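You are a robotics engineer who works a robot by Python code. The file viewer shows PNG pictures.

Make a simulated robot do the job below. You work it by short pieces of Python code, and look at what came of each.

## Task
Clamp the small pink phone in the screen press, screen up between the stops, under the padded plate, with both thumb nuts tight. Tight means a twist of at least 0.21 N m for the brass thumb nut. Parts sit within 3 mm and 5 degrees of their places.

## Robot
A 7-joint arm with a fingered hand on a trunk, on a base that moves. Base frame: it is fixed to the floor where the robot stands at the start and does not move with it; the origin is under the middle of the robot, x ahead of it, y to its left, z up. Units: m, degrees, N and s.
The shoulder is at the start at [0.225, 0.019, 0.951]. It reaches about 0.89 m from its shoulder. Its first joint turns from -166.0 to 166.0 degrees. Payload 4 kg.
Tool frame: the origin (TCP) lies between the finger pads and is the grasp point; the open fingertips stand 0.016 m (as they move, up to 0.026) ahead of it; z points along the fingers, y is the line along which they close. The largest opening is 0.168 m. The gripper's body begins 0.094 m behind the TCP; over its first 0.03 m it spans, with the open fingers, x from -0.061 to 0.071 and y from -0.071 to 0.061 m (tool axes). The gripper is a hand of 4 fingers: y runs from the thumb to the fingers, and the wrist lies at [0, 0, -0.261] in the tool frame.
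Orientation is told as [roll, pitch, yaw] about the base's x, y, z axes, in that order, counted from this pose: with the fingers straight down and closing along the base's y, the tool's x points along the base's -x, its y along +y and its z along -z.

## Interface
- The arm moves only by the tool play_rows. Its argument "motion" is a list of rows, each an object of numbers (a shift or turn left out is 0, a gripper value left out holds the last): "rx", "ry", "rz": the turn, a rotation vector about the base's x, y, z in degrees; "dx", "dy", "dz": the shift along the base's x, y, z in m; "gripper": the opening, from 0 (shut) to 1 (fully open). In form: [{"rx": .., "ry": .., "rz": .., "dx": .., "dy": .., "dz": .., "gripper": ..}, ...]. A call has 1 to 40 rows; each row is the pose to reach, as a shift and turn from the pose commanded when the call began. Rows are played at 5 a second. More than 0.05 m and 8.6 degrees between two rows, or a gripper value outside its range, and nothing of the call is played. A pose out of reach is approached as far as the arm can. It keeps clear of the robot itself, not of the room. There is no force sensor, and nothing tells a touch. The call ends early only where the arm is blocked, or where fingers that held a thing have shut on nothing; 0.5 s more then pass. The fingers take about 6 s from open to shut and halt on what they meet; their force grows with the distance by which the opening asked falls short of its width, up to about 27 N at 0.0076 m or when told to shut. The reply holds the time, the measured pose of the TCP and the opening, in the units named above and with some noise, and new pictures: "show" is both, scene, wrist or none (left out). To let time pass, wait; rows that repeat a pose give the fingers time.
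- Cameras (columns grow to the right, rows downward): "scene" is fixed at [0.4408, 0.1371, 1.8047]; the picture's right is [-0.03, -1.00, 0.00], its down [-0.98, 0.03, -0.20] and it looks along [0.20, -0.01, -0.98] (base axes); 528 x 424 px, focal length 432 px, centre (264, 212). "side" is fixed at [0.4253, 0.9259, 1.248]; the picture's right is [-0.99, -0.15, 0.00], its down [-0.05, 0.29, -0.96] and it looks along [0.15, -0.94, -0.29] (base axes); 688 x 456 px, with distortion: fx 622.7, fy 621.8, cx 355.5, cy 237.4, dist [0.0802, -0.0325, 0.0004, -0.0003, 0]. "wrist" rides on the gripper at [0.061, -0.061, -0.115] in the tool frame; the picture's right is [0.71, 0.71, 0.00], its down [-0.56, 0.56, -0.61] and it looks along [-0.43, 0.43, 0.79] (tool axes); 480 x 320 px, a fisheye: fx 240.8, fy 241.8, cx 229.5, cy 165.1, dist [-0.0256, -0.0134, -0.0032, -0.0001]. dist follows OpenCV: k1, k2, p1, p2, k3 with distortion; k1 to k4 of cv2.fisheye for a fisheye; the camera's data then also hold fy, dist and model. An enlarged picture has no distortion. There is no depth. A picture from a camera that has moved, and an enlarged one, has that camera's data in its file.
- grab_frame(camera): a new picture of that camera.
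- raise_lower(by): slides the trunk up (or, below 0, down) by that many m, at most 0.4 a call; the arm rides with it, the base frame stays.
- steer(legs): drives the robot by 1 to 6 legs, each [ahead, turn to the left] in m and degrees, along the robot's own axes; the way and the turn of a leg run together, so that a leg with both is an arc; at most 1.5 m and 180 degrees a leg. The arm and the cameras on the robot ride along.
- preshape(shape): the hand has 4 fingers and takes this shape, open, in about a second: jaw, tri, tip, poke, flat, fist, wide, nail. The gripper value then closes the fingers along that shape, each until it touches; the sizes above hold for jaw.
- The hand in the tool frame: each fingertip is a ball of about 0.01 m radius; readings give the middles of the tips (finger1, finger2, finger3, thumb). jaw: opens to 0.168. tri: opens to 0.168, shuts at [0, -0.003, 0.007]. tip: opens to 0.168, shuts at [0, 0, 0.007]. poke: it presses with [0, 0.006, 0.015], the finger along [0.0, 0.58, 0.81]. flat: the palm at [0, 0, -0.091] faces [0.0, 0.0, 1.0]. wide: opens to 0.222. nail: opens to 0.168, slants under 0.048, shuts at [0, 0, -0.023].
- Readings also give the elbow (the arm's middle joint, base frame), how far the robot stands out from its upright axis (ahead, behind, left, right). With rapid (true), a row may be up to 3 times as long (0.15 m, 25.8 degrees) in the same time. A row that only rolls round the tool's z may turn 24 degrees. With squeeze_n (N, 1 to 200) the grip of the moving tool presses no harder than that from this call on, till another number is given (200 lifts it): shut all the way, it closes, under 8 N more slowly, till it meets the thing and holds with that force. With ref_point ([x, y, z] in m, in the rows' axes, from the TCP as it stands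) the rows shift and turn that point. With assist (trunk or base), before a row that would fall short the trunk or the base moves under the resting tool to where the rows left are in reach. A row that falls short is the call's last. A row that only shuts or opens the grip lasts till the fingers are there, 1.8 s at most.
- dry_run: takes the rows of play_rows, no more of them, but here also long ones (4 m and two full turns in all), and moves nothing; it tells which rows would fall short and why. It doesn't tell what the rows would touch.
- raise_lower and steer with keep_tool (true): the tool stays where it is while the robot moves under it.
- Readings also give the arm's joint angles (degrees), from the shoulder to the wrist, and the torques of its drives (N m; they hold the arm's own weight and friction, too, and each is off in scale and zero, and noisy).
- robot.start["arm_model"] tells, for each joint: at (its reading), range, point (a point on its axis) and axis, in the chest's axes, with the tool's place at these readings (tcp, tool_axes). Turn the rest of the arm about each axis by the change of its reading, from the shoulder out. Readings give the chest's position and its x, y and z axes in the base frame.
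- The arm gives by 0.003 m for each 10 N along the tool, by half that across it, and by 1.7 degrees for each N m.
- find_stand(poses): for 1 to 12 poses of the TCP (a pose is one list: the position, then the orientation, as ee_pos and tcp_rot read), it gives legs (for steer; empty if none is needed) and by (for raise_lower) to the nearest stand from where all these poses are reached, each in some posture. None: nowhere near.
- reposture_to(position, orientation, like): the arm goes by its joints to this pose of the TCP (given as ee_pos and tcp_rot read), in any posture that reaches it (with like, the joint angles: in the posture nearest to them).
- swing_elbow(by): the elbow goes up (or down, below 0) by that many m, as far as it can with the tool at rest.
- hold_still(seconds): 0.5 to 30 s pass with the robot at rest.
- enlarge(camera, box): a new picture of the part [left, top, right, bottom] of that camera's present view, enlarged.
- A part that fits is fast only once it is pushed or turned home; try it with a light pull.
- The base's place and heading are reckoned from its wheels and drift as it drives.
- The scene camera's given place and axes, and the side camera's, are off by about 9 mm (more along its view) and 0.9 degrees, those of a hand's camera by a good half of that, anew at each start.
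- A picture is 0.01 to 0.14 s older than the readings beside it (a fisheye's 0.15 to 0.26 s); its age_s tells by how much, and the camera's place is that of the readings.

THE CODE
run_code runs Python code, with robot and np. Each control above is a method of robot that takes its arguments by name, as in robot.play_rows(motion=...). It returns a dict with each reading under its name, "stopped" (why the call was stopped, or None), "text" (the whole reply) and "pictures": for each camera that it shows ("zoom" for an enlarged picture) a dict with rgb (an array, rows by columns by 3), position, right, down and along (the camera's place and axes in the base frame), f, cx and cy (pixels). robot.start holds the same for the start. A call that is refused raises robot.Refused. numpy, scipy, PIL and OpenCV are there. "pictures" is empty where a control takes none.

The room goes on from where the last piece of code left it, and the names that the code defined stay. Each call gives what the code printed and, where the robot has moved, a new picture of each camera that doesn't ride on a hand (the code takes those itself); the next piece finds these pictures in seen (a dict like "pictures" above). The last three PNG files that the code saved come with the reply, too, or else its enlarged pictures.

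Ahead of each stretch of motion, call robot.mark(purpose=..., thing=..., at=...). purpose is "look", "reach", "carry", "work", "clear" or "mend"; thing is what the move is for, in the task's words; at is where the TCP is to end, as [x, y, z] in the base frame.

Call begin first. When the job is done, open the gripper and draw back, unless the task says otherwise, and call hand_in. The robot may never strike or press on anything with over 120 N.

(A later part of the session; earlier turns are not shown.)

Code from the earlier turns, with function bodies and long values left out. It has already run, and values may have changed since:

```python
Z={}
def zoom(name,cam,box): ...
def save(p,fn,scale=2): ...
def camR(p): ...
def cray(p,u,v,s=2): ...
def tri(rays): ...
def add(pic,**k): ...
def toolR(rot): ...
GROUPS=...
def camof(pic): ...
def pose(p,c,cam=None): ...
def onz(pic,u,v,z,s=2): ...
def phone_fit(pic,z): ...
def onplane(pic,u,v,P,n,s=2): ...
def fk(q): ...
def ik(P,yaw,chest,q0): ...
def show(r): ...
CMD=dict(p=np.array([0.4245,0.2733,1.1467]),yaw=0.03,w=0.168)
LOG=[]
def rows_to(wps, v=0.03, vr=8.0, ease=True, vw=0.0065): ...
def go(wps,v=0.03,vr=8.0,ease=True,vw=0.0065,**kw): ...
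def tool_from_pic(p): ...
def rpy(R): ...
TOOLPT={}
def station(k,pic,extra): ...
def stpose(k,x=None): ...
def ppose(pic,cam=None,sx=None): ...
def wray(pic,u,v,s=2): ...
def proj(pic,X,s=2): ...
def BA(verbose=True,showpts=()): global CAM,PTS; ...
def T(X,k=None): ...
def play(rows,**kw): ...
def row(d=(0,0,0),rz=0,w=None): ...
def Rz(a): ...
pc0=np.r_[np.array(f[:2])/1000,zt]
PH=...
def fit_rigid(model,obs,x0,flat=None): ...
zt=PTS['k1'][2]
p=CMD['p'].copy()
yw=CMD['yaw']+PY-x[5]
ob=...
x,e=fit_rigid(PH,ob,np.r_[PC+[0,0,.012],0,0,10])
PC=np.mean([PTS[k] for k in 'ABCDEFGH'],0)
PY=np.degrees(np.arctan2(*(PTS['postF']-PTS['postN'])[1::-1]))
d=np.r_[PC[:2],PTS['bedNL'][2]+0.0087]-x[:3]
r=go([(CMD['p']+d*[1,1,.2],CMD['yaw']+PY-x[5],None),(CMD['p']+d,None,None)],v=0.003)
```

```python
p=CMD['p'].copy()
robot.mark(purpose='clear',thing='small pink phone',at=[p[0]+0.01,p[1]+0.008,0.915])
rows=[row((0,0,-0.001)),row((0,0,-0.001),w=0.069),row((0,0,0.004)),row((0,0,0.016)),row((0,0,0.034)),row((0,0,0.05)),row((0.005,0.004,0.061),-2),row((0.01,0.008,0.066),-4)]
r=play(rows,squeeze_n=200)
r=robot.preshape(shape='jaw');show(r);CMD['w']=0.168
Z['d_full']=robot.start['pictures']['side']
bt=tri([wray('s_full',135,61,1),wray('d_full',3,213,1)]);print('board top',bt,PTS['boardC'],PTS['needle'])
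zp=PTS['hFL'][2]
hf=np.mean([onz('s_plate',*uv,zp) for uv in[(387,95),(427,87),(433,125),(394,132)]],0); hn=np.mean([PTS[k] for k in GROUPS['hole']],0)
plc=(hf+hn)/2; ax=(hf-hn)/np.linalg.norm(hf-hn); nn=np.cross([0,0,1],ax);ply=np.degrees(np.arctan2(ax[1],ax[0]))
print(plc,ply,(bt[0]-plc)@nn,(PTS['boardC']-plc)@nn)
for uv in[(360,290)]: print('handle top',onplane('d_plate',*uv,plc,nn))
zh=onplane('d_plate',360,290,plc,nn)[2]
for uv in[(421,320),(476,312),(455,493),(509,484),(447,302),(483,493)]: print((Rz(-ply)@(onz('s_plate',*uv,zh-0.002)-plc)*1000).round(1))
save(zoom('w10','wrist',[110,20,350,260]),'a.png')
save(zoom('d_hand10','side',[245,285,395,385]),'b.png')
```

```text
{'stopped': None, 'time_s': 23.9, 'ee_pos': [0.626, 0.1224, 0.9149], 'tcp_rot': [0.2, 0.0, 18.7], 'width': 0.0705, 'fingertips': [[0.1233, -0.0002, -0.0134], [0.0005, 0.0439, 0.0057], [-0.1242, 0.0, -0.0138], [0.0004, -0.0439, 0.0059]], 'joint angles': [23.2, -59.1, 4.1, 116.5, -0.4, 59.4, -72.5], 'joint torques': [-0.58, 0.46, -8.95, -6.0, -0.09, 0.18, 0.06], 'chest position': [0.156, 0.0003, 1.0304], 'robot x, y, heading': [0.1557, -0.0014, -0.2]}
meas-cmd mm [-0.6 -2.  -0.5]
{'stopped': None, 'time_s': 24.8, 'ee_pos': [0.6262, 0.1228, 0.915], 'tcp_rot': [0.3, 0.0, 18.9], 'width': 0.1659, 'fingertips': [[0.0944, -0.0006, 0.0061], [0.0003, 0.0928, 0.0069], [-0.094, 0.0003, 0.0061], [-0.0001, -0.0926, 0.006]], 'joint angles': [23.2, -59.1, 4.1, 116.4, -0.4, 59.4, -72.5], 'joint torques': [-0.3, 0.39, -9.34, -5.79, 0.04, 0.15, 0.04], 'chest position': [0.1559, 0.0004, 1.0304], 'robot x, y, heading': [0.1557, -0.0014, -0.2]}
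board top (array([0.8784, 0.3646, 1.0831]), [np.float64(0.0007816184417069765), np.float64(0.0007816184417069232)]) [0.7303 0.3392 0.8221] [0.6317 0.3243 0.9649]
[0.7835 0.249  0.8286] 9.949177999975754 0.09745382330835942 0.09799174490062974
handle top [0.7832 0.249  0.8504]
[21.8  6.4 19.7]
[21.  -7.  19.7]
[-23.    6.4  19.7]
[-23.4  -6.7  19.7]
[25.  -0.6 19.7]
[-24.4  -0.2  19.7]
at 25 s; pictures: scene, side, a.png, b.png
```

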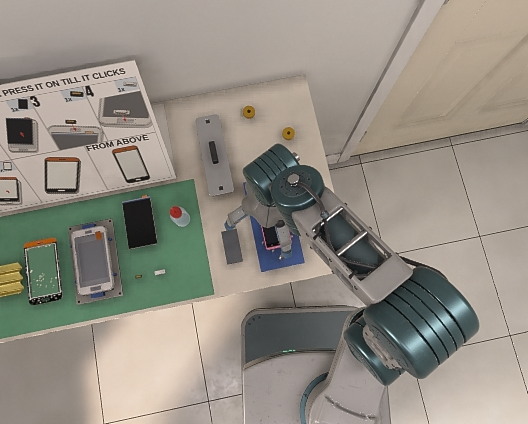

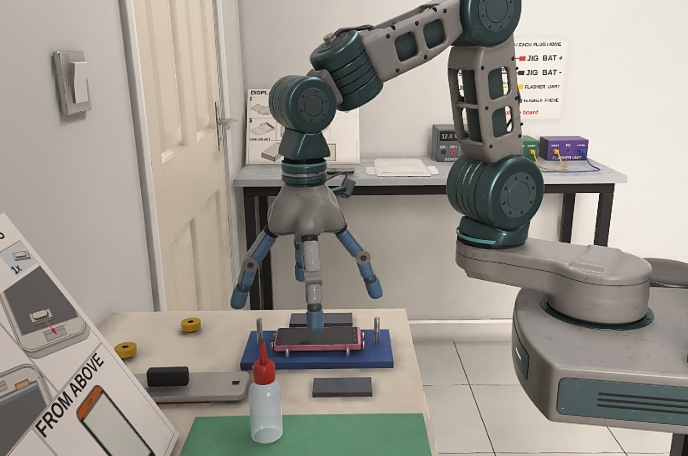

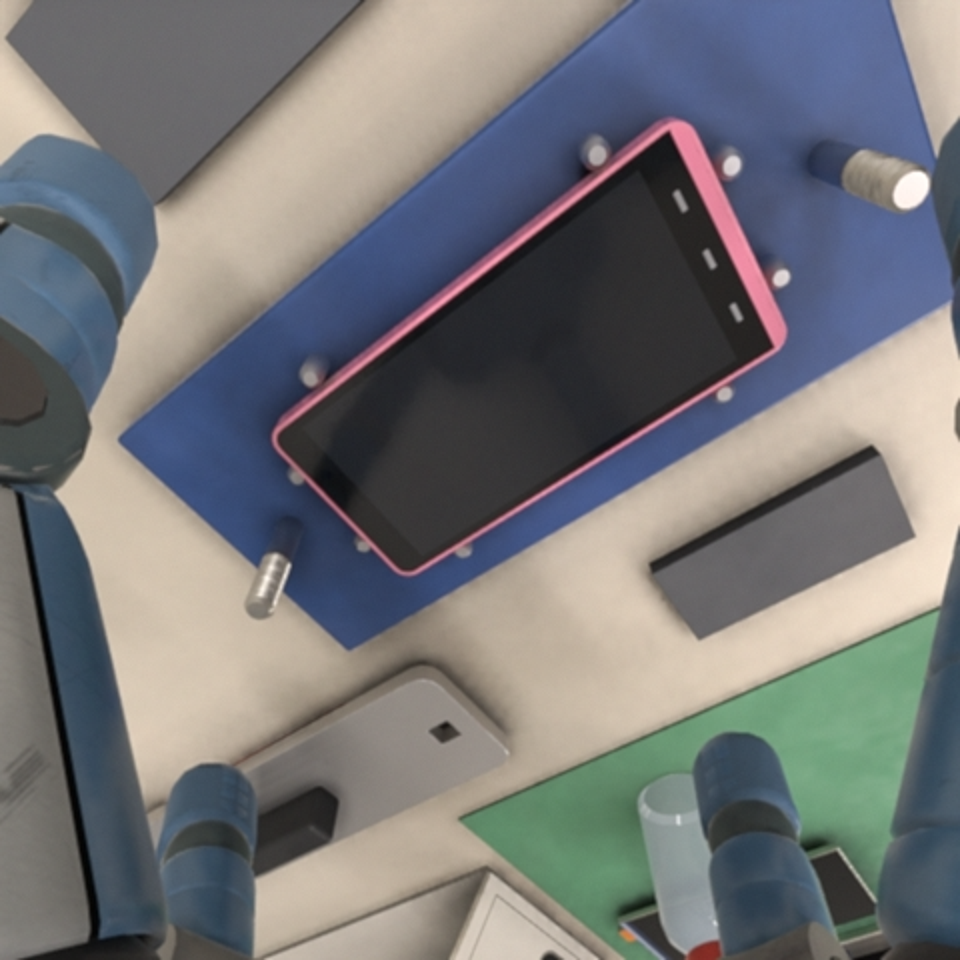

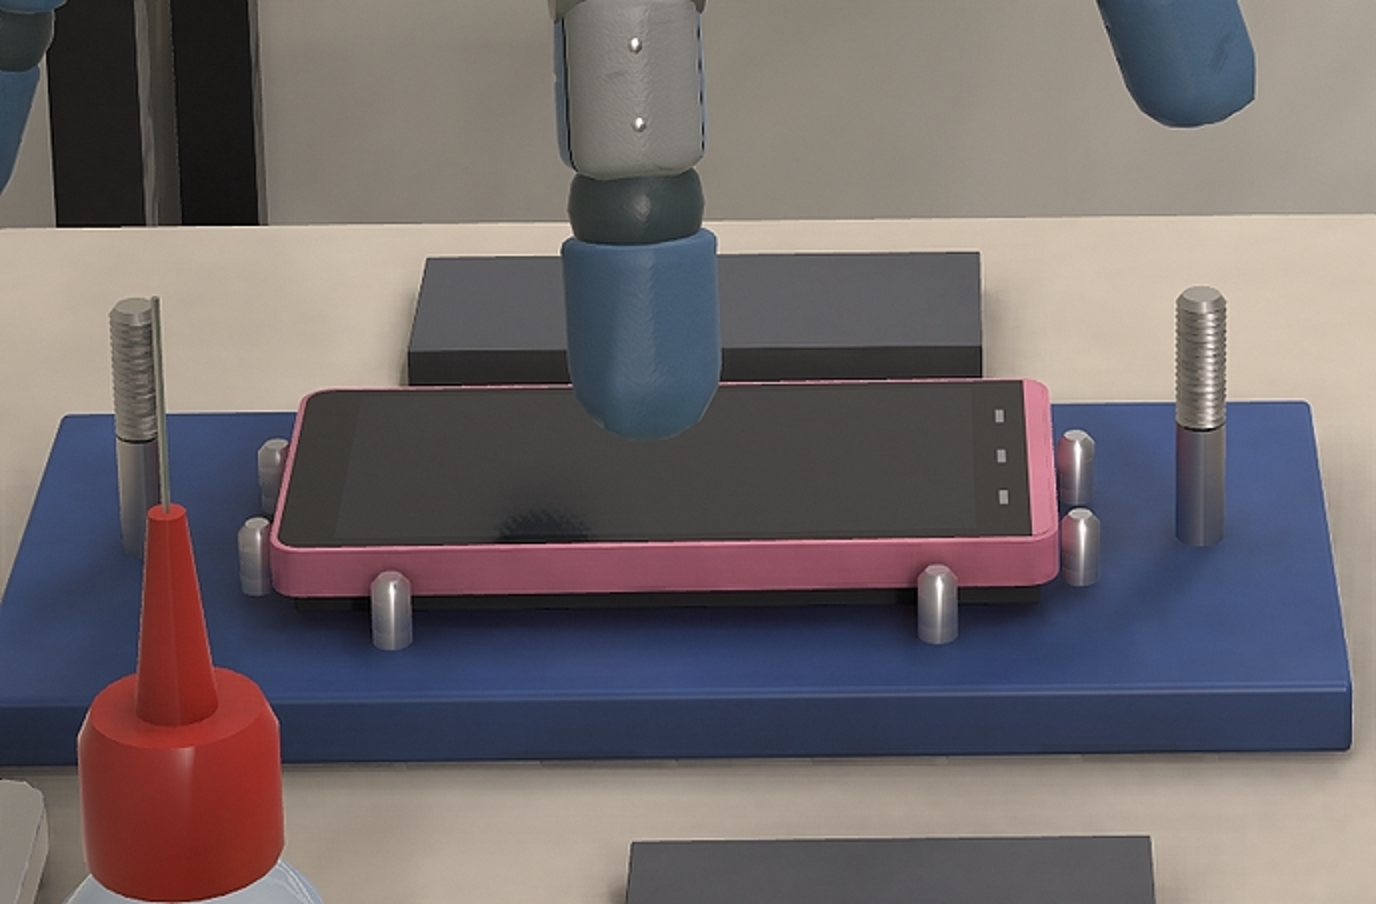

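```python
station(10,'w10',[(r['ee_pos'],r['tcp_rot']),(LOG[-1][1]['ee_pos'],LOG[-1][1]['tcp_rot'])])
add('w10',F=(596,154),H=(731,165),G=(781,276),E=(725,394),D=(310,378),postN=(910,189),postF=(258,606),padFR=(5,38),baseFR=(118,439),baseFL=(351,651),matF=(459,818),boardC=(490,874))
BA(False)
def plate_pose():
    zp=PTS['hFL'][2]
    hf=np.mean([onz('s_plate',*uv,zp) for uv in[(387,95),(427,87),(433,125),(394,132)]],0); hn=np.mean([PTS[k] for k in GROUPS['hole']],0)
    return (hf+hn)/2,np.degrees(np.arctan2(*(hf-hn)[1::-1]))
plc,ply=plate_pose();print(plc,ply)
g=np.r_[plc[:2]-[0.0007,0],0.8478]
robot.mark(purpose='reach',thing='padded plate',at=list(g))
r=go([(np.array([0.70,0.17,0.918]),14,0.115),(g+[-0.012,-0.014,0.05],ply,0.074),(g+[0,0,0.03],ply,0.066),(g,ply,0.066)],v=0.012,vw=0.006)
save(zoom('w11','wrist',[110,20,350,260]),'a.png')
save(zoom('d_hand11','side',[100,310,260,415]),'b.png')
```

```text
[0.7832 0.2486 0.8288] 9.863570238694882
{'stopped': None, 'time_s': 29.8, 'ee_pos': [0.7818, 0.2494, 0.8494], 'tcp_rot': [-0.1, 0.0, 10.1], 'width': 0.0659, 'fingertips': [[0.0422, -0.0002, 0.0073], [-0.0002, 0.0419, 0.007], [-0.0412, -0.0001, 0.0058], [-0.0002, -0.0434, 0.0069]], 'joint angles': [4.8, -38.1, 43.0, 71.9, 0.2, 65.1, -66.9], 'joint torques': [-0.9, 0.77, -14.96, -5.2, -0.04, -0.14, 0.0], 'chest position': [0.1556, 0.0003, 1.0308], 'robot x, y, heading': [0.1557, -0.0014, -0.2]}
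meas-cmd mm [-0.7  0.8  1.6]
at 30 s; pictures: scene, side, a.png, b.png
```

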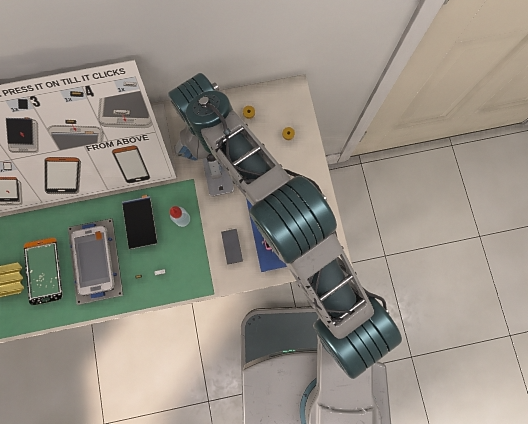

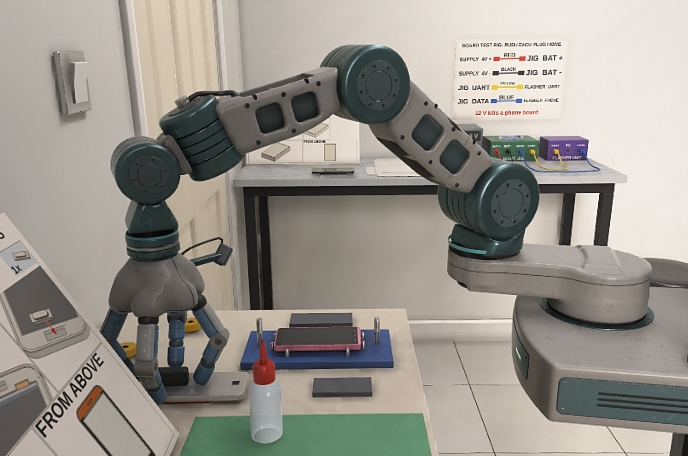

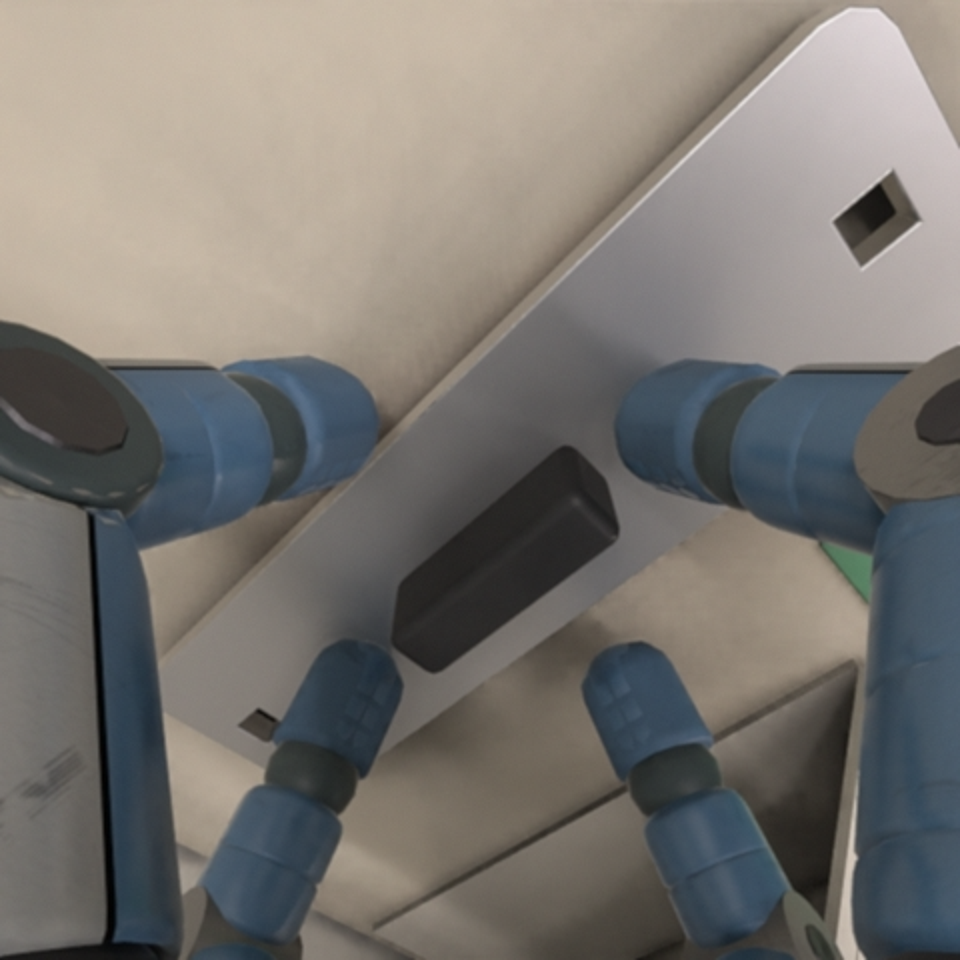

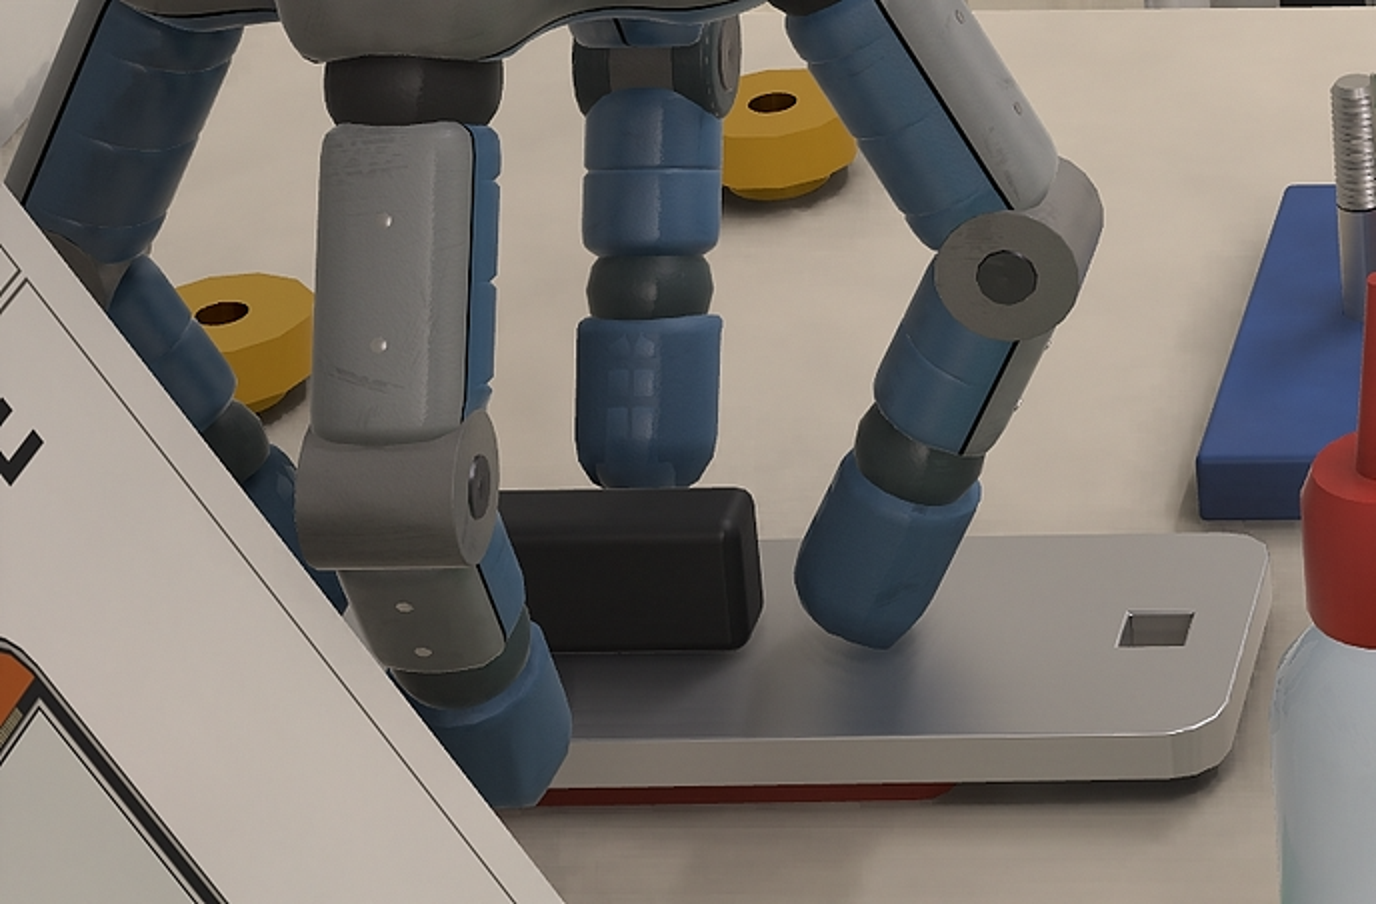

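```python
station(11,'w11',[(r['ee_pos'],r['tcp_rot'])])
add('w11',hNR=(893,169),hNL=(921,220),hFL=(862,268),hFR=(833,222),gNR=(260,708),gFR=(238,725),gFL=(267,742))
add('s_plate',gFL=(387,95),gFR=(427,87),gNR=(433,125))
GROUPS['hole2']=['gFL','gFR','gNR','hFL']
for n,t in zip(['t11f1','t11f2','t11f3','t11th'],r['fingertips']): TOOLPT[n]=(11,np.array(t))
add('w11',t11f1=(686,428),t11f2=(630,691),t11f3=(355,688),t11th=(309,424));add('d_hand11',t11f1=(865,578),t11th=(647,432))
BA(showpts=['postN','postF','nut1','nut2','hFL']);plc,ply=plate_pose();print(plc,ply,T(plc))
t,Rt=stpose(11);print('knuckle',T(onplane('d_hand11',1006,277,t+0.011*Rt[:,1],Rt[:,1])))
d=plc-t;d[2]=0;print(d)
r=play([row(d,w=0.06),row(d,w=0.04),row(d,w=0)],squeeze_n=20)
save(zoom('w12','wrist',[110,20,350,260]),'a.png')
save(zoom('d_hand12','side',[100,310,260,415]),'b.png')
```

```text
cost 84.94988316154799 275
[[-8.98 -2.47  5.55 -0.25  0.26  0.27]
 [-8.11 -1.82 11.52 -0.09 -0.11  0.26]
 [-2.8  -1.02  6.25  0.44 -0.26 -0.4 ]]
st 0 [ 1.56 -0.88 -0.16] [ 0.02  0.03 -0.1 ]
st 1 [-0.15 -0.35 -0.32] [-0.02 -0.01 -0.02]
st 2 [-1.14  0.3  -0.16] [-0.    0.02 -0.01]
st 3 [-0.07  0.29 -0.09] [-0.   -0.    0.01]
st 4 [ 0.21 -0.43  0.2 ] [-0.01  0.    0.01]
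st 5 [ 0.19 -0.38  0.13] [-0.    0.    0.01]
st 6 [ 0.12  0.08 -0.14] [ 0. -0. -0.]
st 7 [-0.99  0.49  0.46] [0.01 0.02 0.02]
st 8 [-0.04 -0.44 -0.  ] [-0.01 -0.01  0.04]
st 10 [ 0.57  0.55 -0.09] [ 0.   -0.01 -0.01]
st 11 [ 0.8  -0.09  0.46] [ 0.01 -0.05 -0.02]
res ('d_pressR', 'bedNL', 743, 414) [1.5852 1.111 ]
res ('d_hand0', 't0f2', 1114, 755) [-1.3749  0.6943]
res ('s_hand0', 't0f3', 606, 138) [-0.5801  2.4165]
res ('w0tips', 't0f2', 621, 697) [-1.0366 -1.3318]
res ('w0tips', 't0th', 170, 330) [ 2.3168 -0.2277]
res ('w0tips', 't0f1', 765, 333) [-2.8266  0.3716]
res ('w1', 'baseNL', 293, 296) [-1.5924  0.2692]
res ('d_hand1', 't1f3', 101, 591) [-1.6434 -1.0511]
res ('d_hand1', 't1f1', 1260, 612) [ 1.8106 -1.046 ]
res ('w7', 'boardC', 438, 931) [1.4472 0.4179]
res ('w11', 'gFR', 238, 725) [-1.7435  0.9318]
res ('w11', 'gFL', 267, 742) [-0.7664  1.5234]
res ('w11', 't11f1', 686, 428) [-2.1585  0.5354]
res ('d_hand11', 't11f1', 865, 578) [-0.1939 -2.5538]
res ('d_hand11', 't11th', 647, 432) [ 0.4142 -1.5072]
postN [0.5327 0.1014 0.8719] [0.0004 0.0005 0.0005]
postF [0.699  0.1296 0.8719] [0.0004 0.0005 0.0005]
nut1 [0.886  0.1639 0.833 ] [0.0006 0.0007 0.0006]
nut2 [0.8283 0.0715 0.833 ] [0.0006 0.0006 0.0006]
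hFL [0.7034 0.2394 0.8297] [0.0004 0.0005 0.0005]
[0.7821 0.2483 0.8297] 10.008482940707633 [ 0.0007 -0.0006  0.0198]
knuckle [ 0.069   0.011  -0.0446]
[-0.0006 -0.0008  0.    ]
{'stopped': None, 'time_s': 40.1, 'ee_pos': [0.7817, 0.2497, 0.8481], 'tcp_rot': [-0.1, 0.0, 10.1], 'width': 0.0462, 'fingertips': [[0.0324, -0.0006, 0.0048], [0.0002, 0.0141, -0.0021], [-0.031, -0.0004, 0.005], [-0.0002, -0.018, 0.0]], 'joint angles': [5.0, -38.3, 42.9, 72.4, 0.2, 64.7, -67.0], 'joint torques': [0.23, 0.73, -15.94, -5.29, 0.2, 0.29, 0.04], 'chest position': [0.1558, 0.0005, 1.0307], 'robot x, y, heading': [0.1557, -0.0014, -0.2]}
meas-cmd mm [-0.2  1.8  0.3]
at 41 s; pictures: scene, side, a.png, b.png
```

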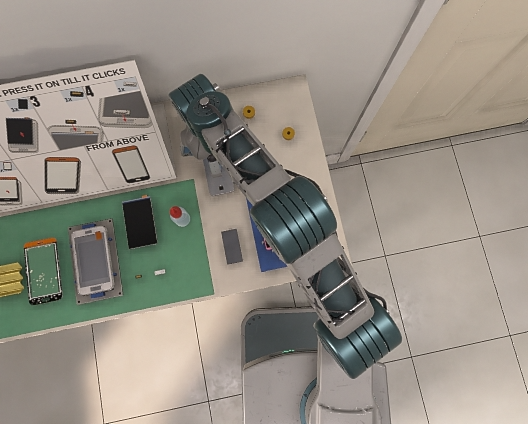

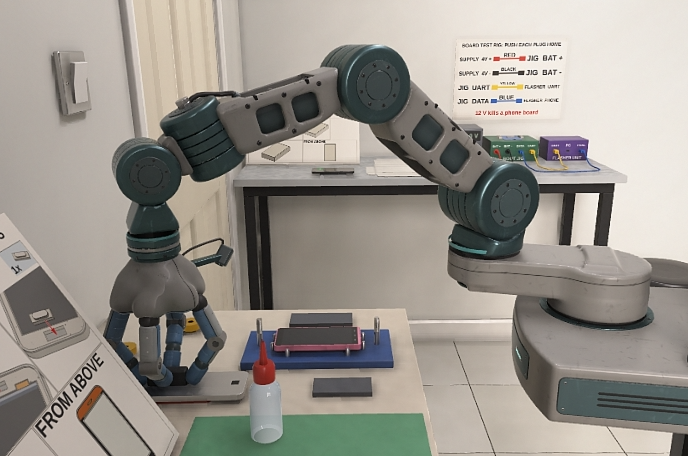

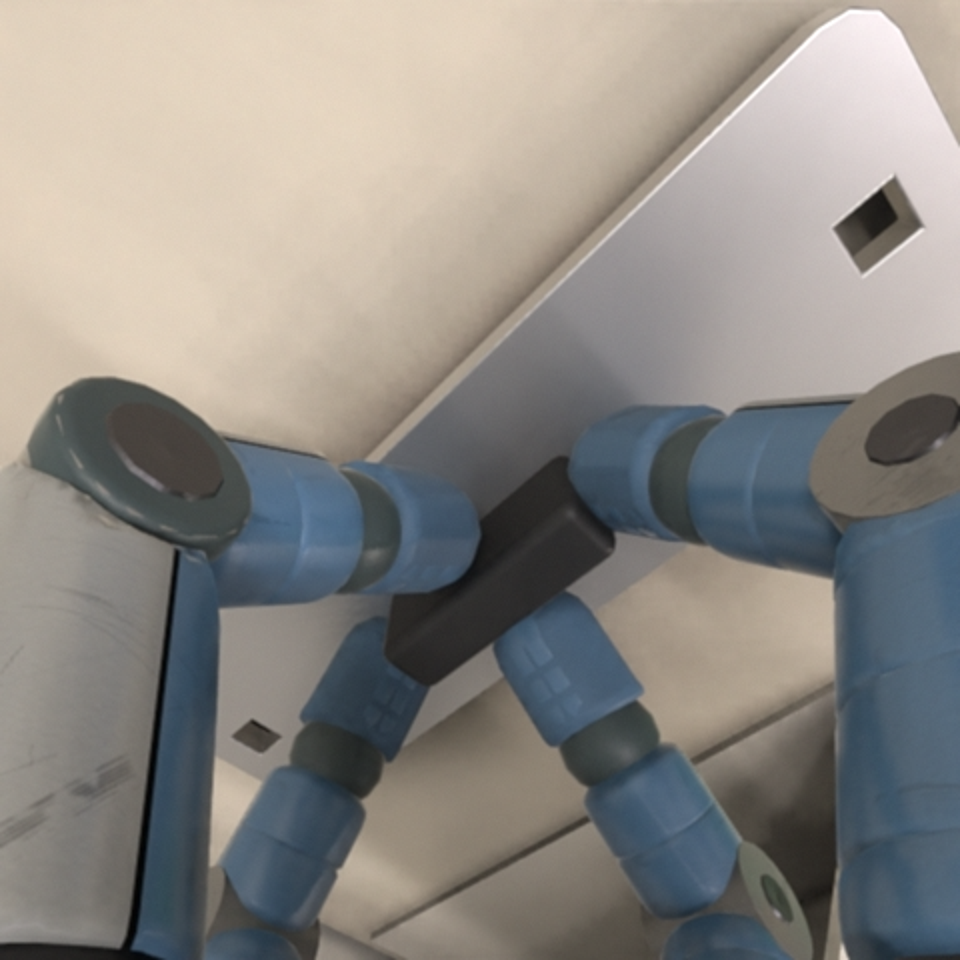

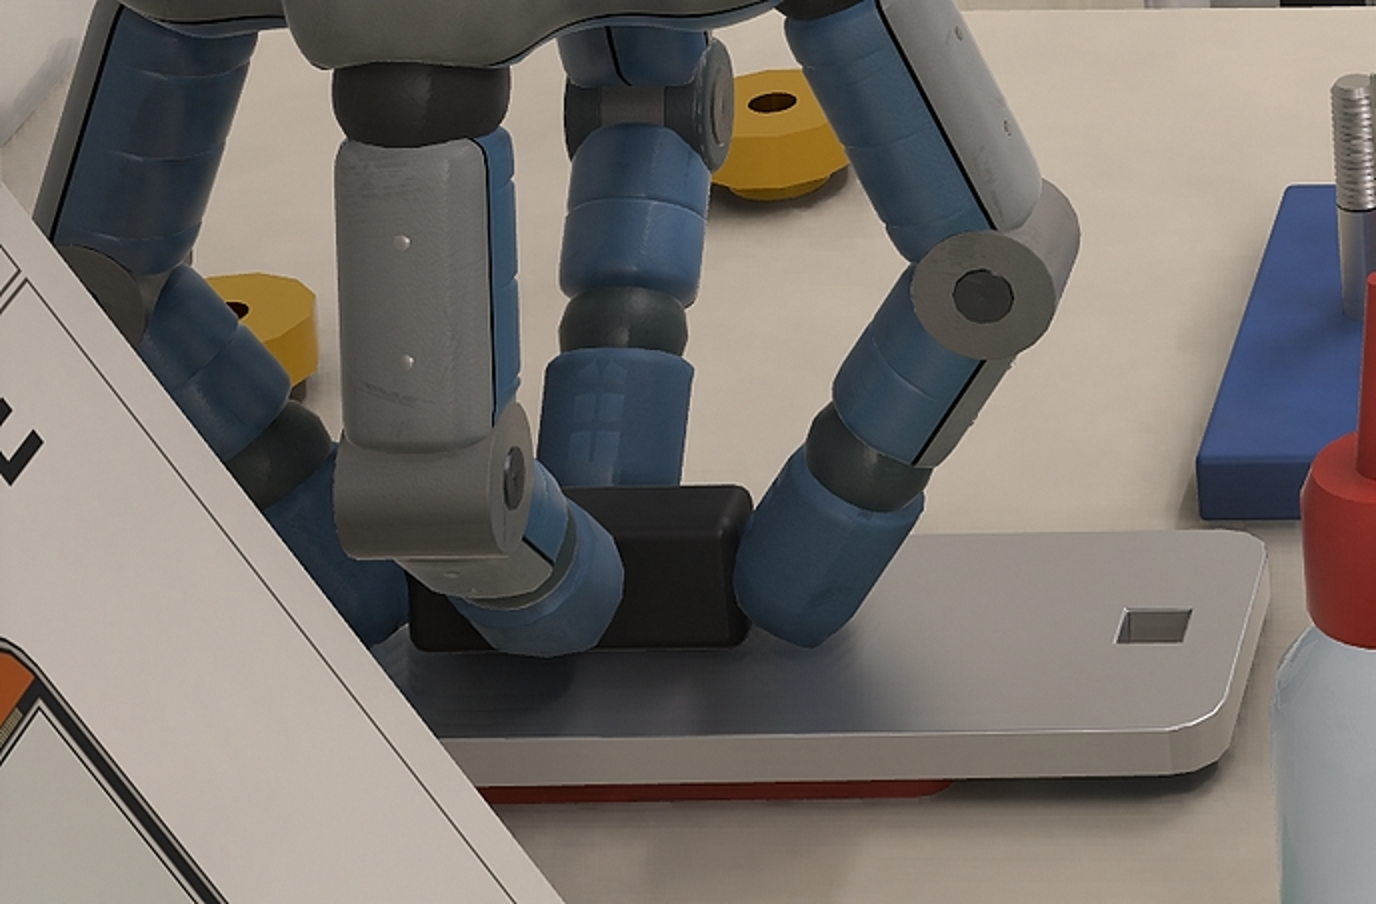

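```python
PC=(PTS['postF']+PTS['postN'])/2;PY=np.degrees(np.arctan2(*(PTS['postF']-PTS['postN'])[1::-1]))
d=PC-plc;d[2]=0;p=CMD['p'].copy();yw=CMD['yaw']+PY-ply
robot.mark(purpose='carry',thing='padded plate',at=list(p+d+[0,0,0.026]))
r=go([(p+[0,0,0.02],None,None),(p+0.08*d+[0,0,0.052],None,None),(p+0.3*d+[0,0,0.07],None,None),(p+0.88*d+[0,0,0.068],yw,None),(p+d+[0,0,0.056],yw,None)],v=0.018)
save(zoom('w13','wrist',[110,20,350,260]),'a.png')
save(zoom('d_hand13','side',[235,270,405,385]),'b.png')
```

```text
{'stopped': None, 'time_s': 44.5, 'ee_pos': [0.6164, 0.1148, 0.9018], 'tcp_rot': [0.0, -0.3, 9.6], 'width': 0.0457, 'fingertips': [[0.0324, -0.0006, 0.0048], [0.0002, 0.0141, -0.0021], [-0.031, -0.0004, 0.005], [-0.0002, -0.018, 0.0]], 'joint angles': [24.0, -60.3, 2.7, 120.7, 0.3, 56.4, -63.5], 'joint torques': [-0.28, 0.57, -9.63, -6.73, -0.05, 0.21, 0.05], 'chest position': [0.156, 0.0004, 1.0307], 'robot x, y, heading': [0.1557, -0.0014, -0.2]}
meas-cmd mm [ 0.7 -0.3 -2. ]
at 45 s; pictures: scene, side, a.png, b.png
```

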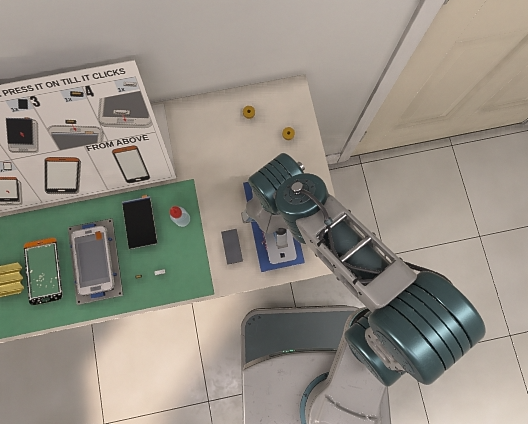

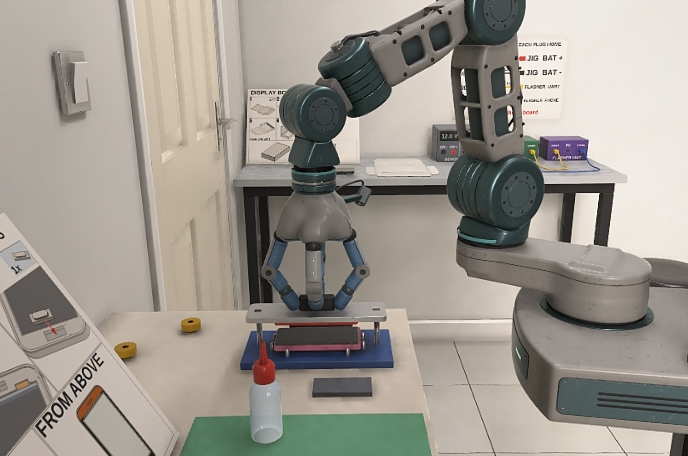

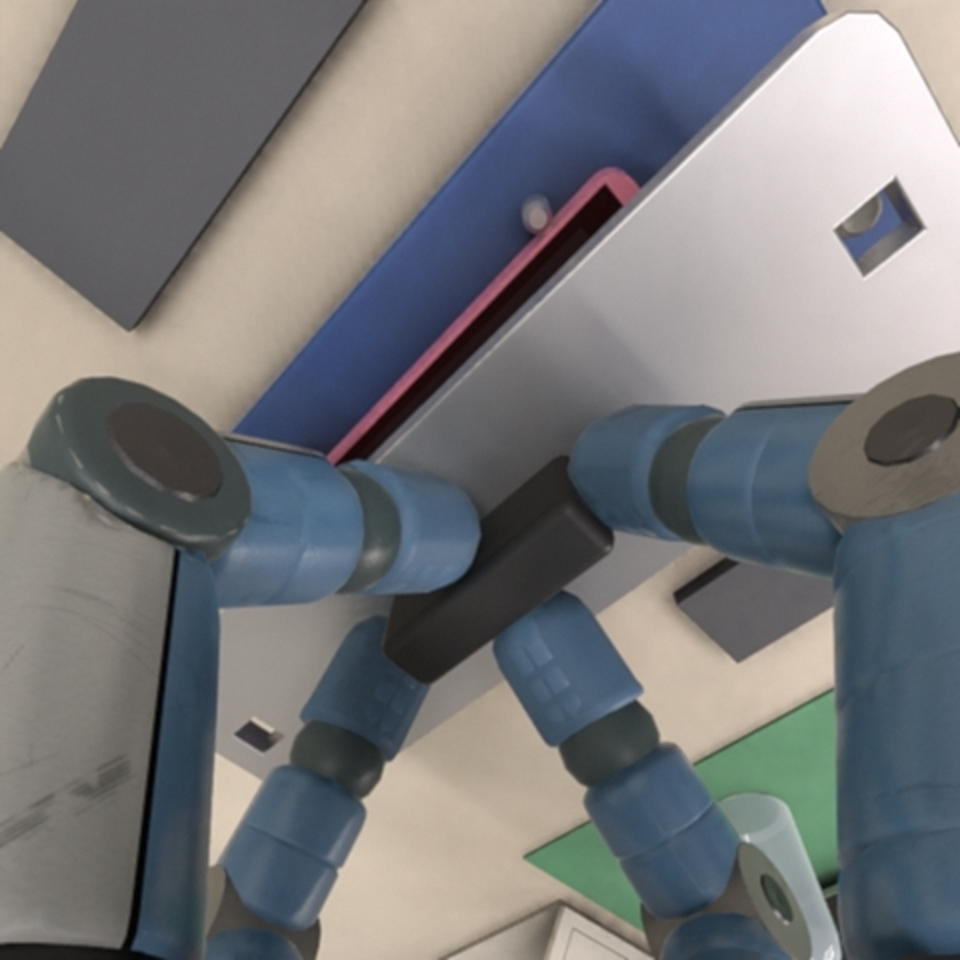

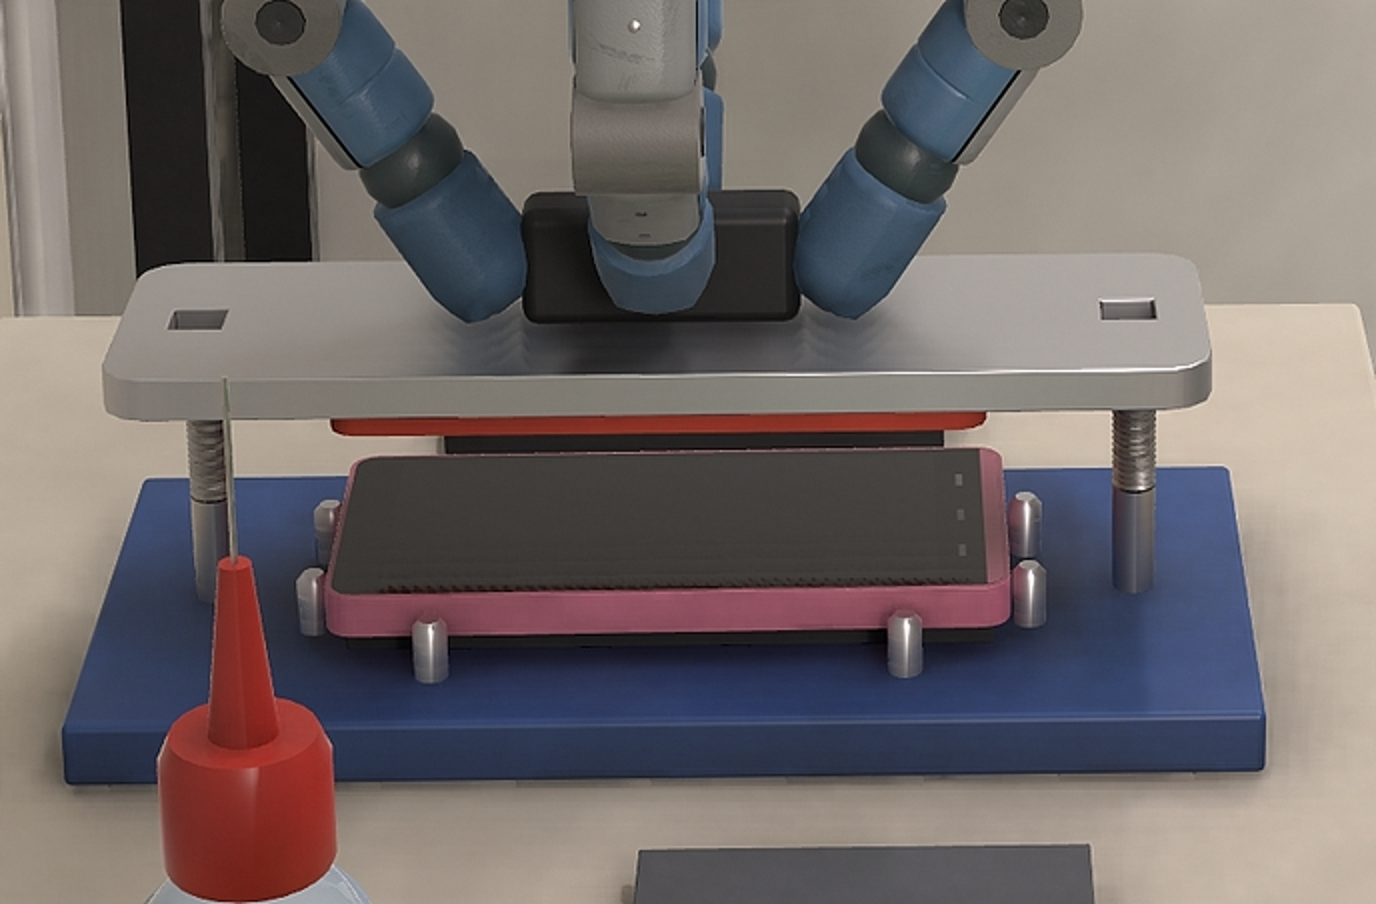

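```python
station(13,'w13',[(r['ee_pos'],r['tcp_rot'])])
add('w13',F=(538,222),padFL=(131,331),matF=(523,857),boardC=(562,905),postN=(858,208))
add('w13',aNR=(896,176),aNL=(926,228),aFL=(865,277),aFR=(835,229),bNR=(254,716),bFR=(233,734),bFL=(262,753),bNL=(282,736))
add('d_hand13',aNR=(1155,298),aNL=(1157,319),aFL=(1100,320),aFR=(1099,298),bNR=(228,309),bFR=(174,309),bFL=(166,331),bNL=(222,330))
BA(False)
hN=np.mean([PTS['a'+k] for k in['NR','NL','FL','FR']],0);hF=np.mean([PTS['b'+k] for k in['NR','NL','FL','FR']],0)
print((hN-PTS['postN'])*1000,(hF-PTS['postF'])*1000,proj('w13',PTS['postN']),stpose(13)[0]-CMD['p'],PTS['bedNL'],PTS['postN'])
save(zoom('s_13','scene',[240,220,328,290]),'a.png');print(proj('s_13',hN),proj('s_13',PTS['postN']))
```

```text
[ 1.3664 -0.7617 12.5161] [ 1.0077 -1.0802 12.1996] [858.3827 212.008 ] [ 0.0011 -0.0005 -0.0016] [0.5541 0.1286 0.8355] [0.5325 0.1012 0.8718]
[510.9783 426.8762] [503.8865 441.6129]
at 47 s; pictures: a.png
```

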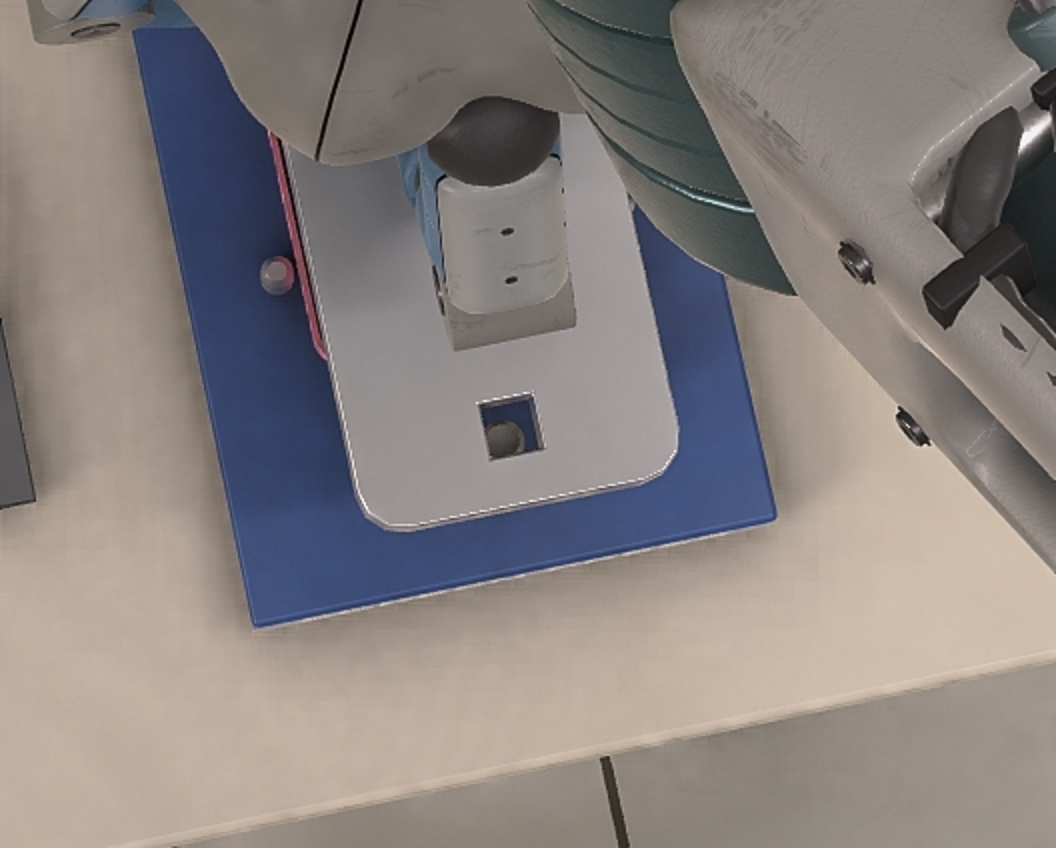

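```python
p13=CMD['p'].copy();c=np.array([-0.0011,0.0008,0])
r=go([(p13+c+[0,0,-0.003],None,None),(p13+c+[0,0,-0.012],None,None)],v=0.003)
save(zoom('w14','wrist',[110,20,350,260]),'a.png')
save(zoom('d_hand14','side',[235,270,405,385]),'b.png')
```

```text
{'stopped': None, 'time_s': 50.7, 'ee_pos': [0.6158, 0.1155, 0.8917], 'tcp_rot': [-0.1, -0.2, 9.6], 'width': 0.0457, 'fingertips': [[0.0324, -0.0006, 0.0048], [0.0002, 0.0141, -0.0021], [-0.031, -0.0004, 0.005], [-0.0002, -0.018, 0.0]], 'joint angles': [23.8, -60.4, 3.9, 121.9, 0.2, 54.0, -63.1], 'joint torques': [-0.79, 0.42, -9.96, -6.01, 0.03, 0.08, 0.07], 'chest position': [0.1561, 0.0005, 1.0307], 'robot x, y, heading': [0.1557, -0.0014, -0.2]}
meas-cmd mm [ 1.2 -0.4 -0.1]
at 51 s; pictures: scene, side, a.png, b.png
```

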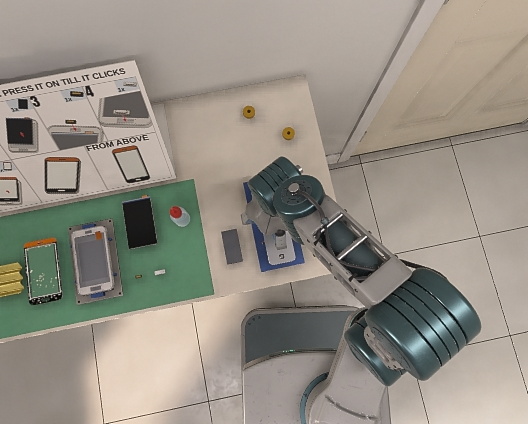

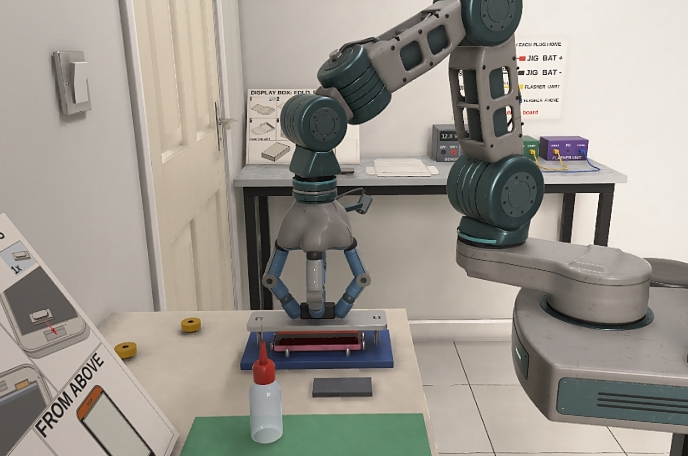

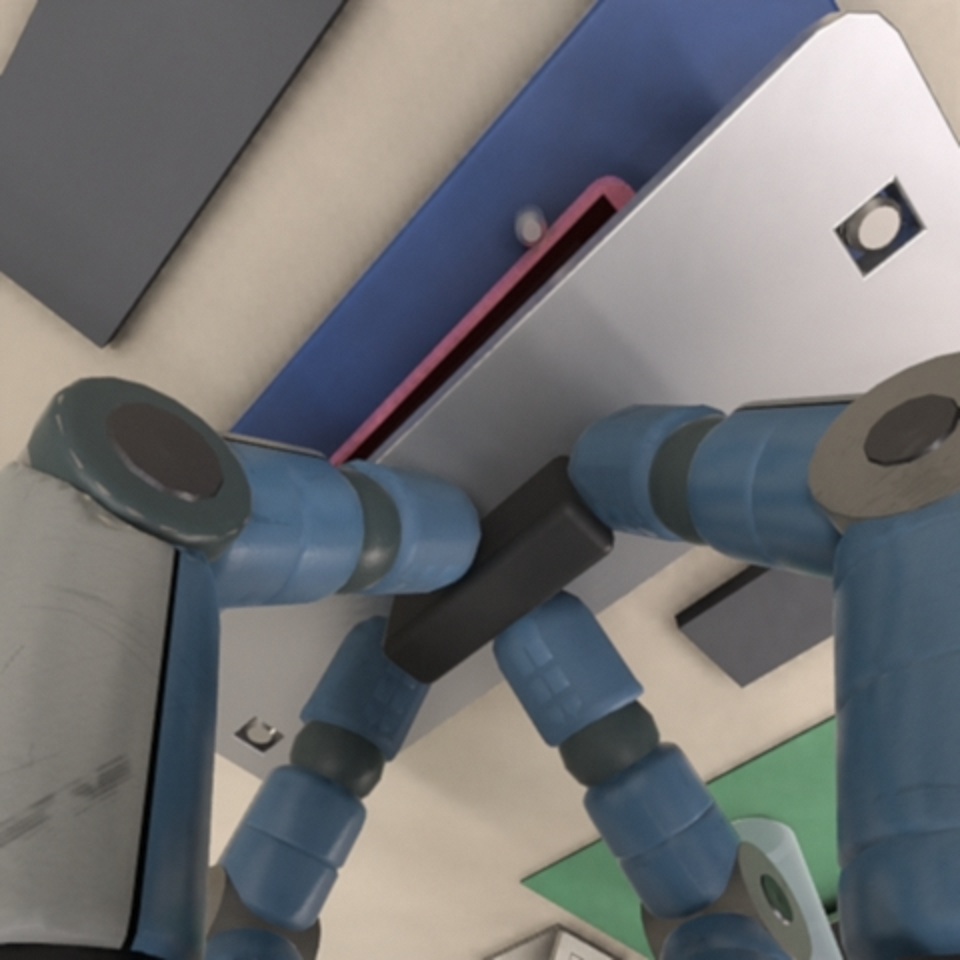

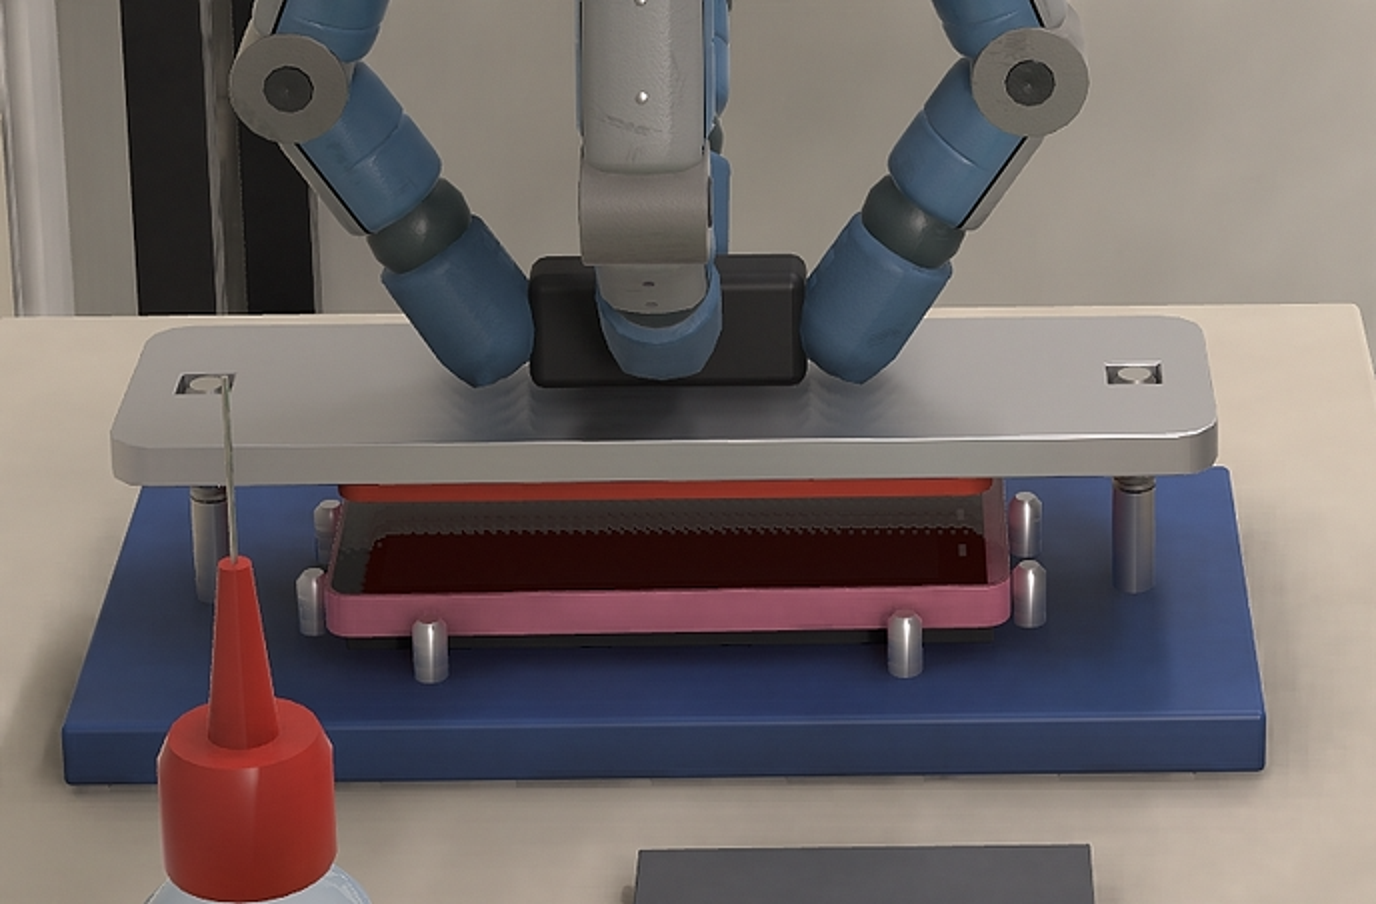

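```python
r=go([(CMD['p']+[-0.0002,0,-0.0188],None,None)],v=0.004)
save(zoom('d_hand15','side',[235,270,405,385]),'b.png')
```

```text
{'stopped': None, 'time_s': 54.9, 'ee_pos': [0.6149, 0.1162, 0.8744], 'tcp_rot': [-0.1, -0.2, 9.6], 'width': 0.0457, 'fingertips': [[0.0324, -0.0006, 0.0048], [0.0002, 0.0141, -0.0021], [-0.031, -0.0004, 0.005], [-0.0002, -0.018, 0.0]], 'joint angles': [23.8, -60.6, 5.8, 123.5, 0.3, 50.6, -63.1], 'joint torques': [-0.63, 0.9, -8.22, -5.03, -0.06, 0.1, -0.01], 'chest position': [0.1558, 0.0004, 1.0309], 'robot x, y, heading': [0.1557, -0.0014, -0.2]}
meas-cmd mm [0.5 0.3 1.4]
at 55 s; pictures: scene, side, b.png
```

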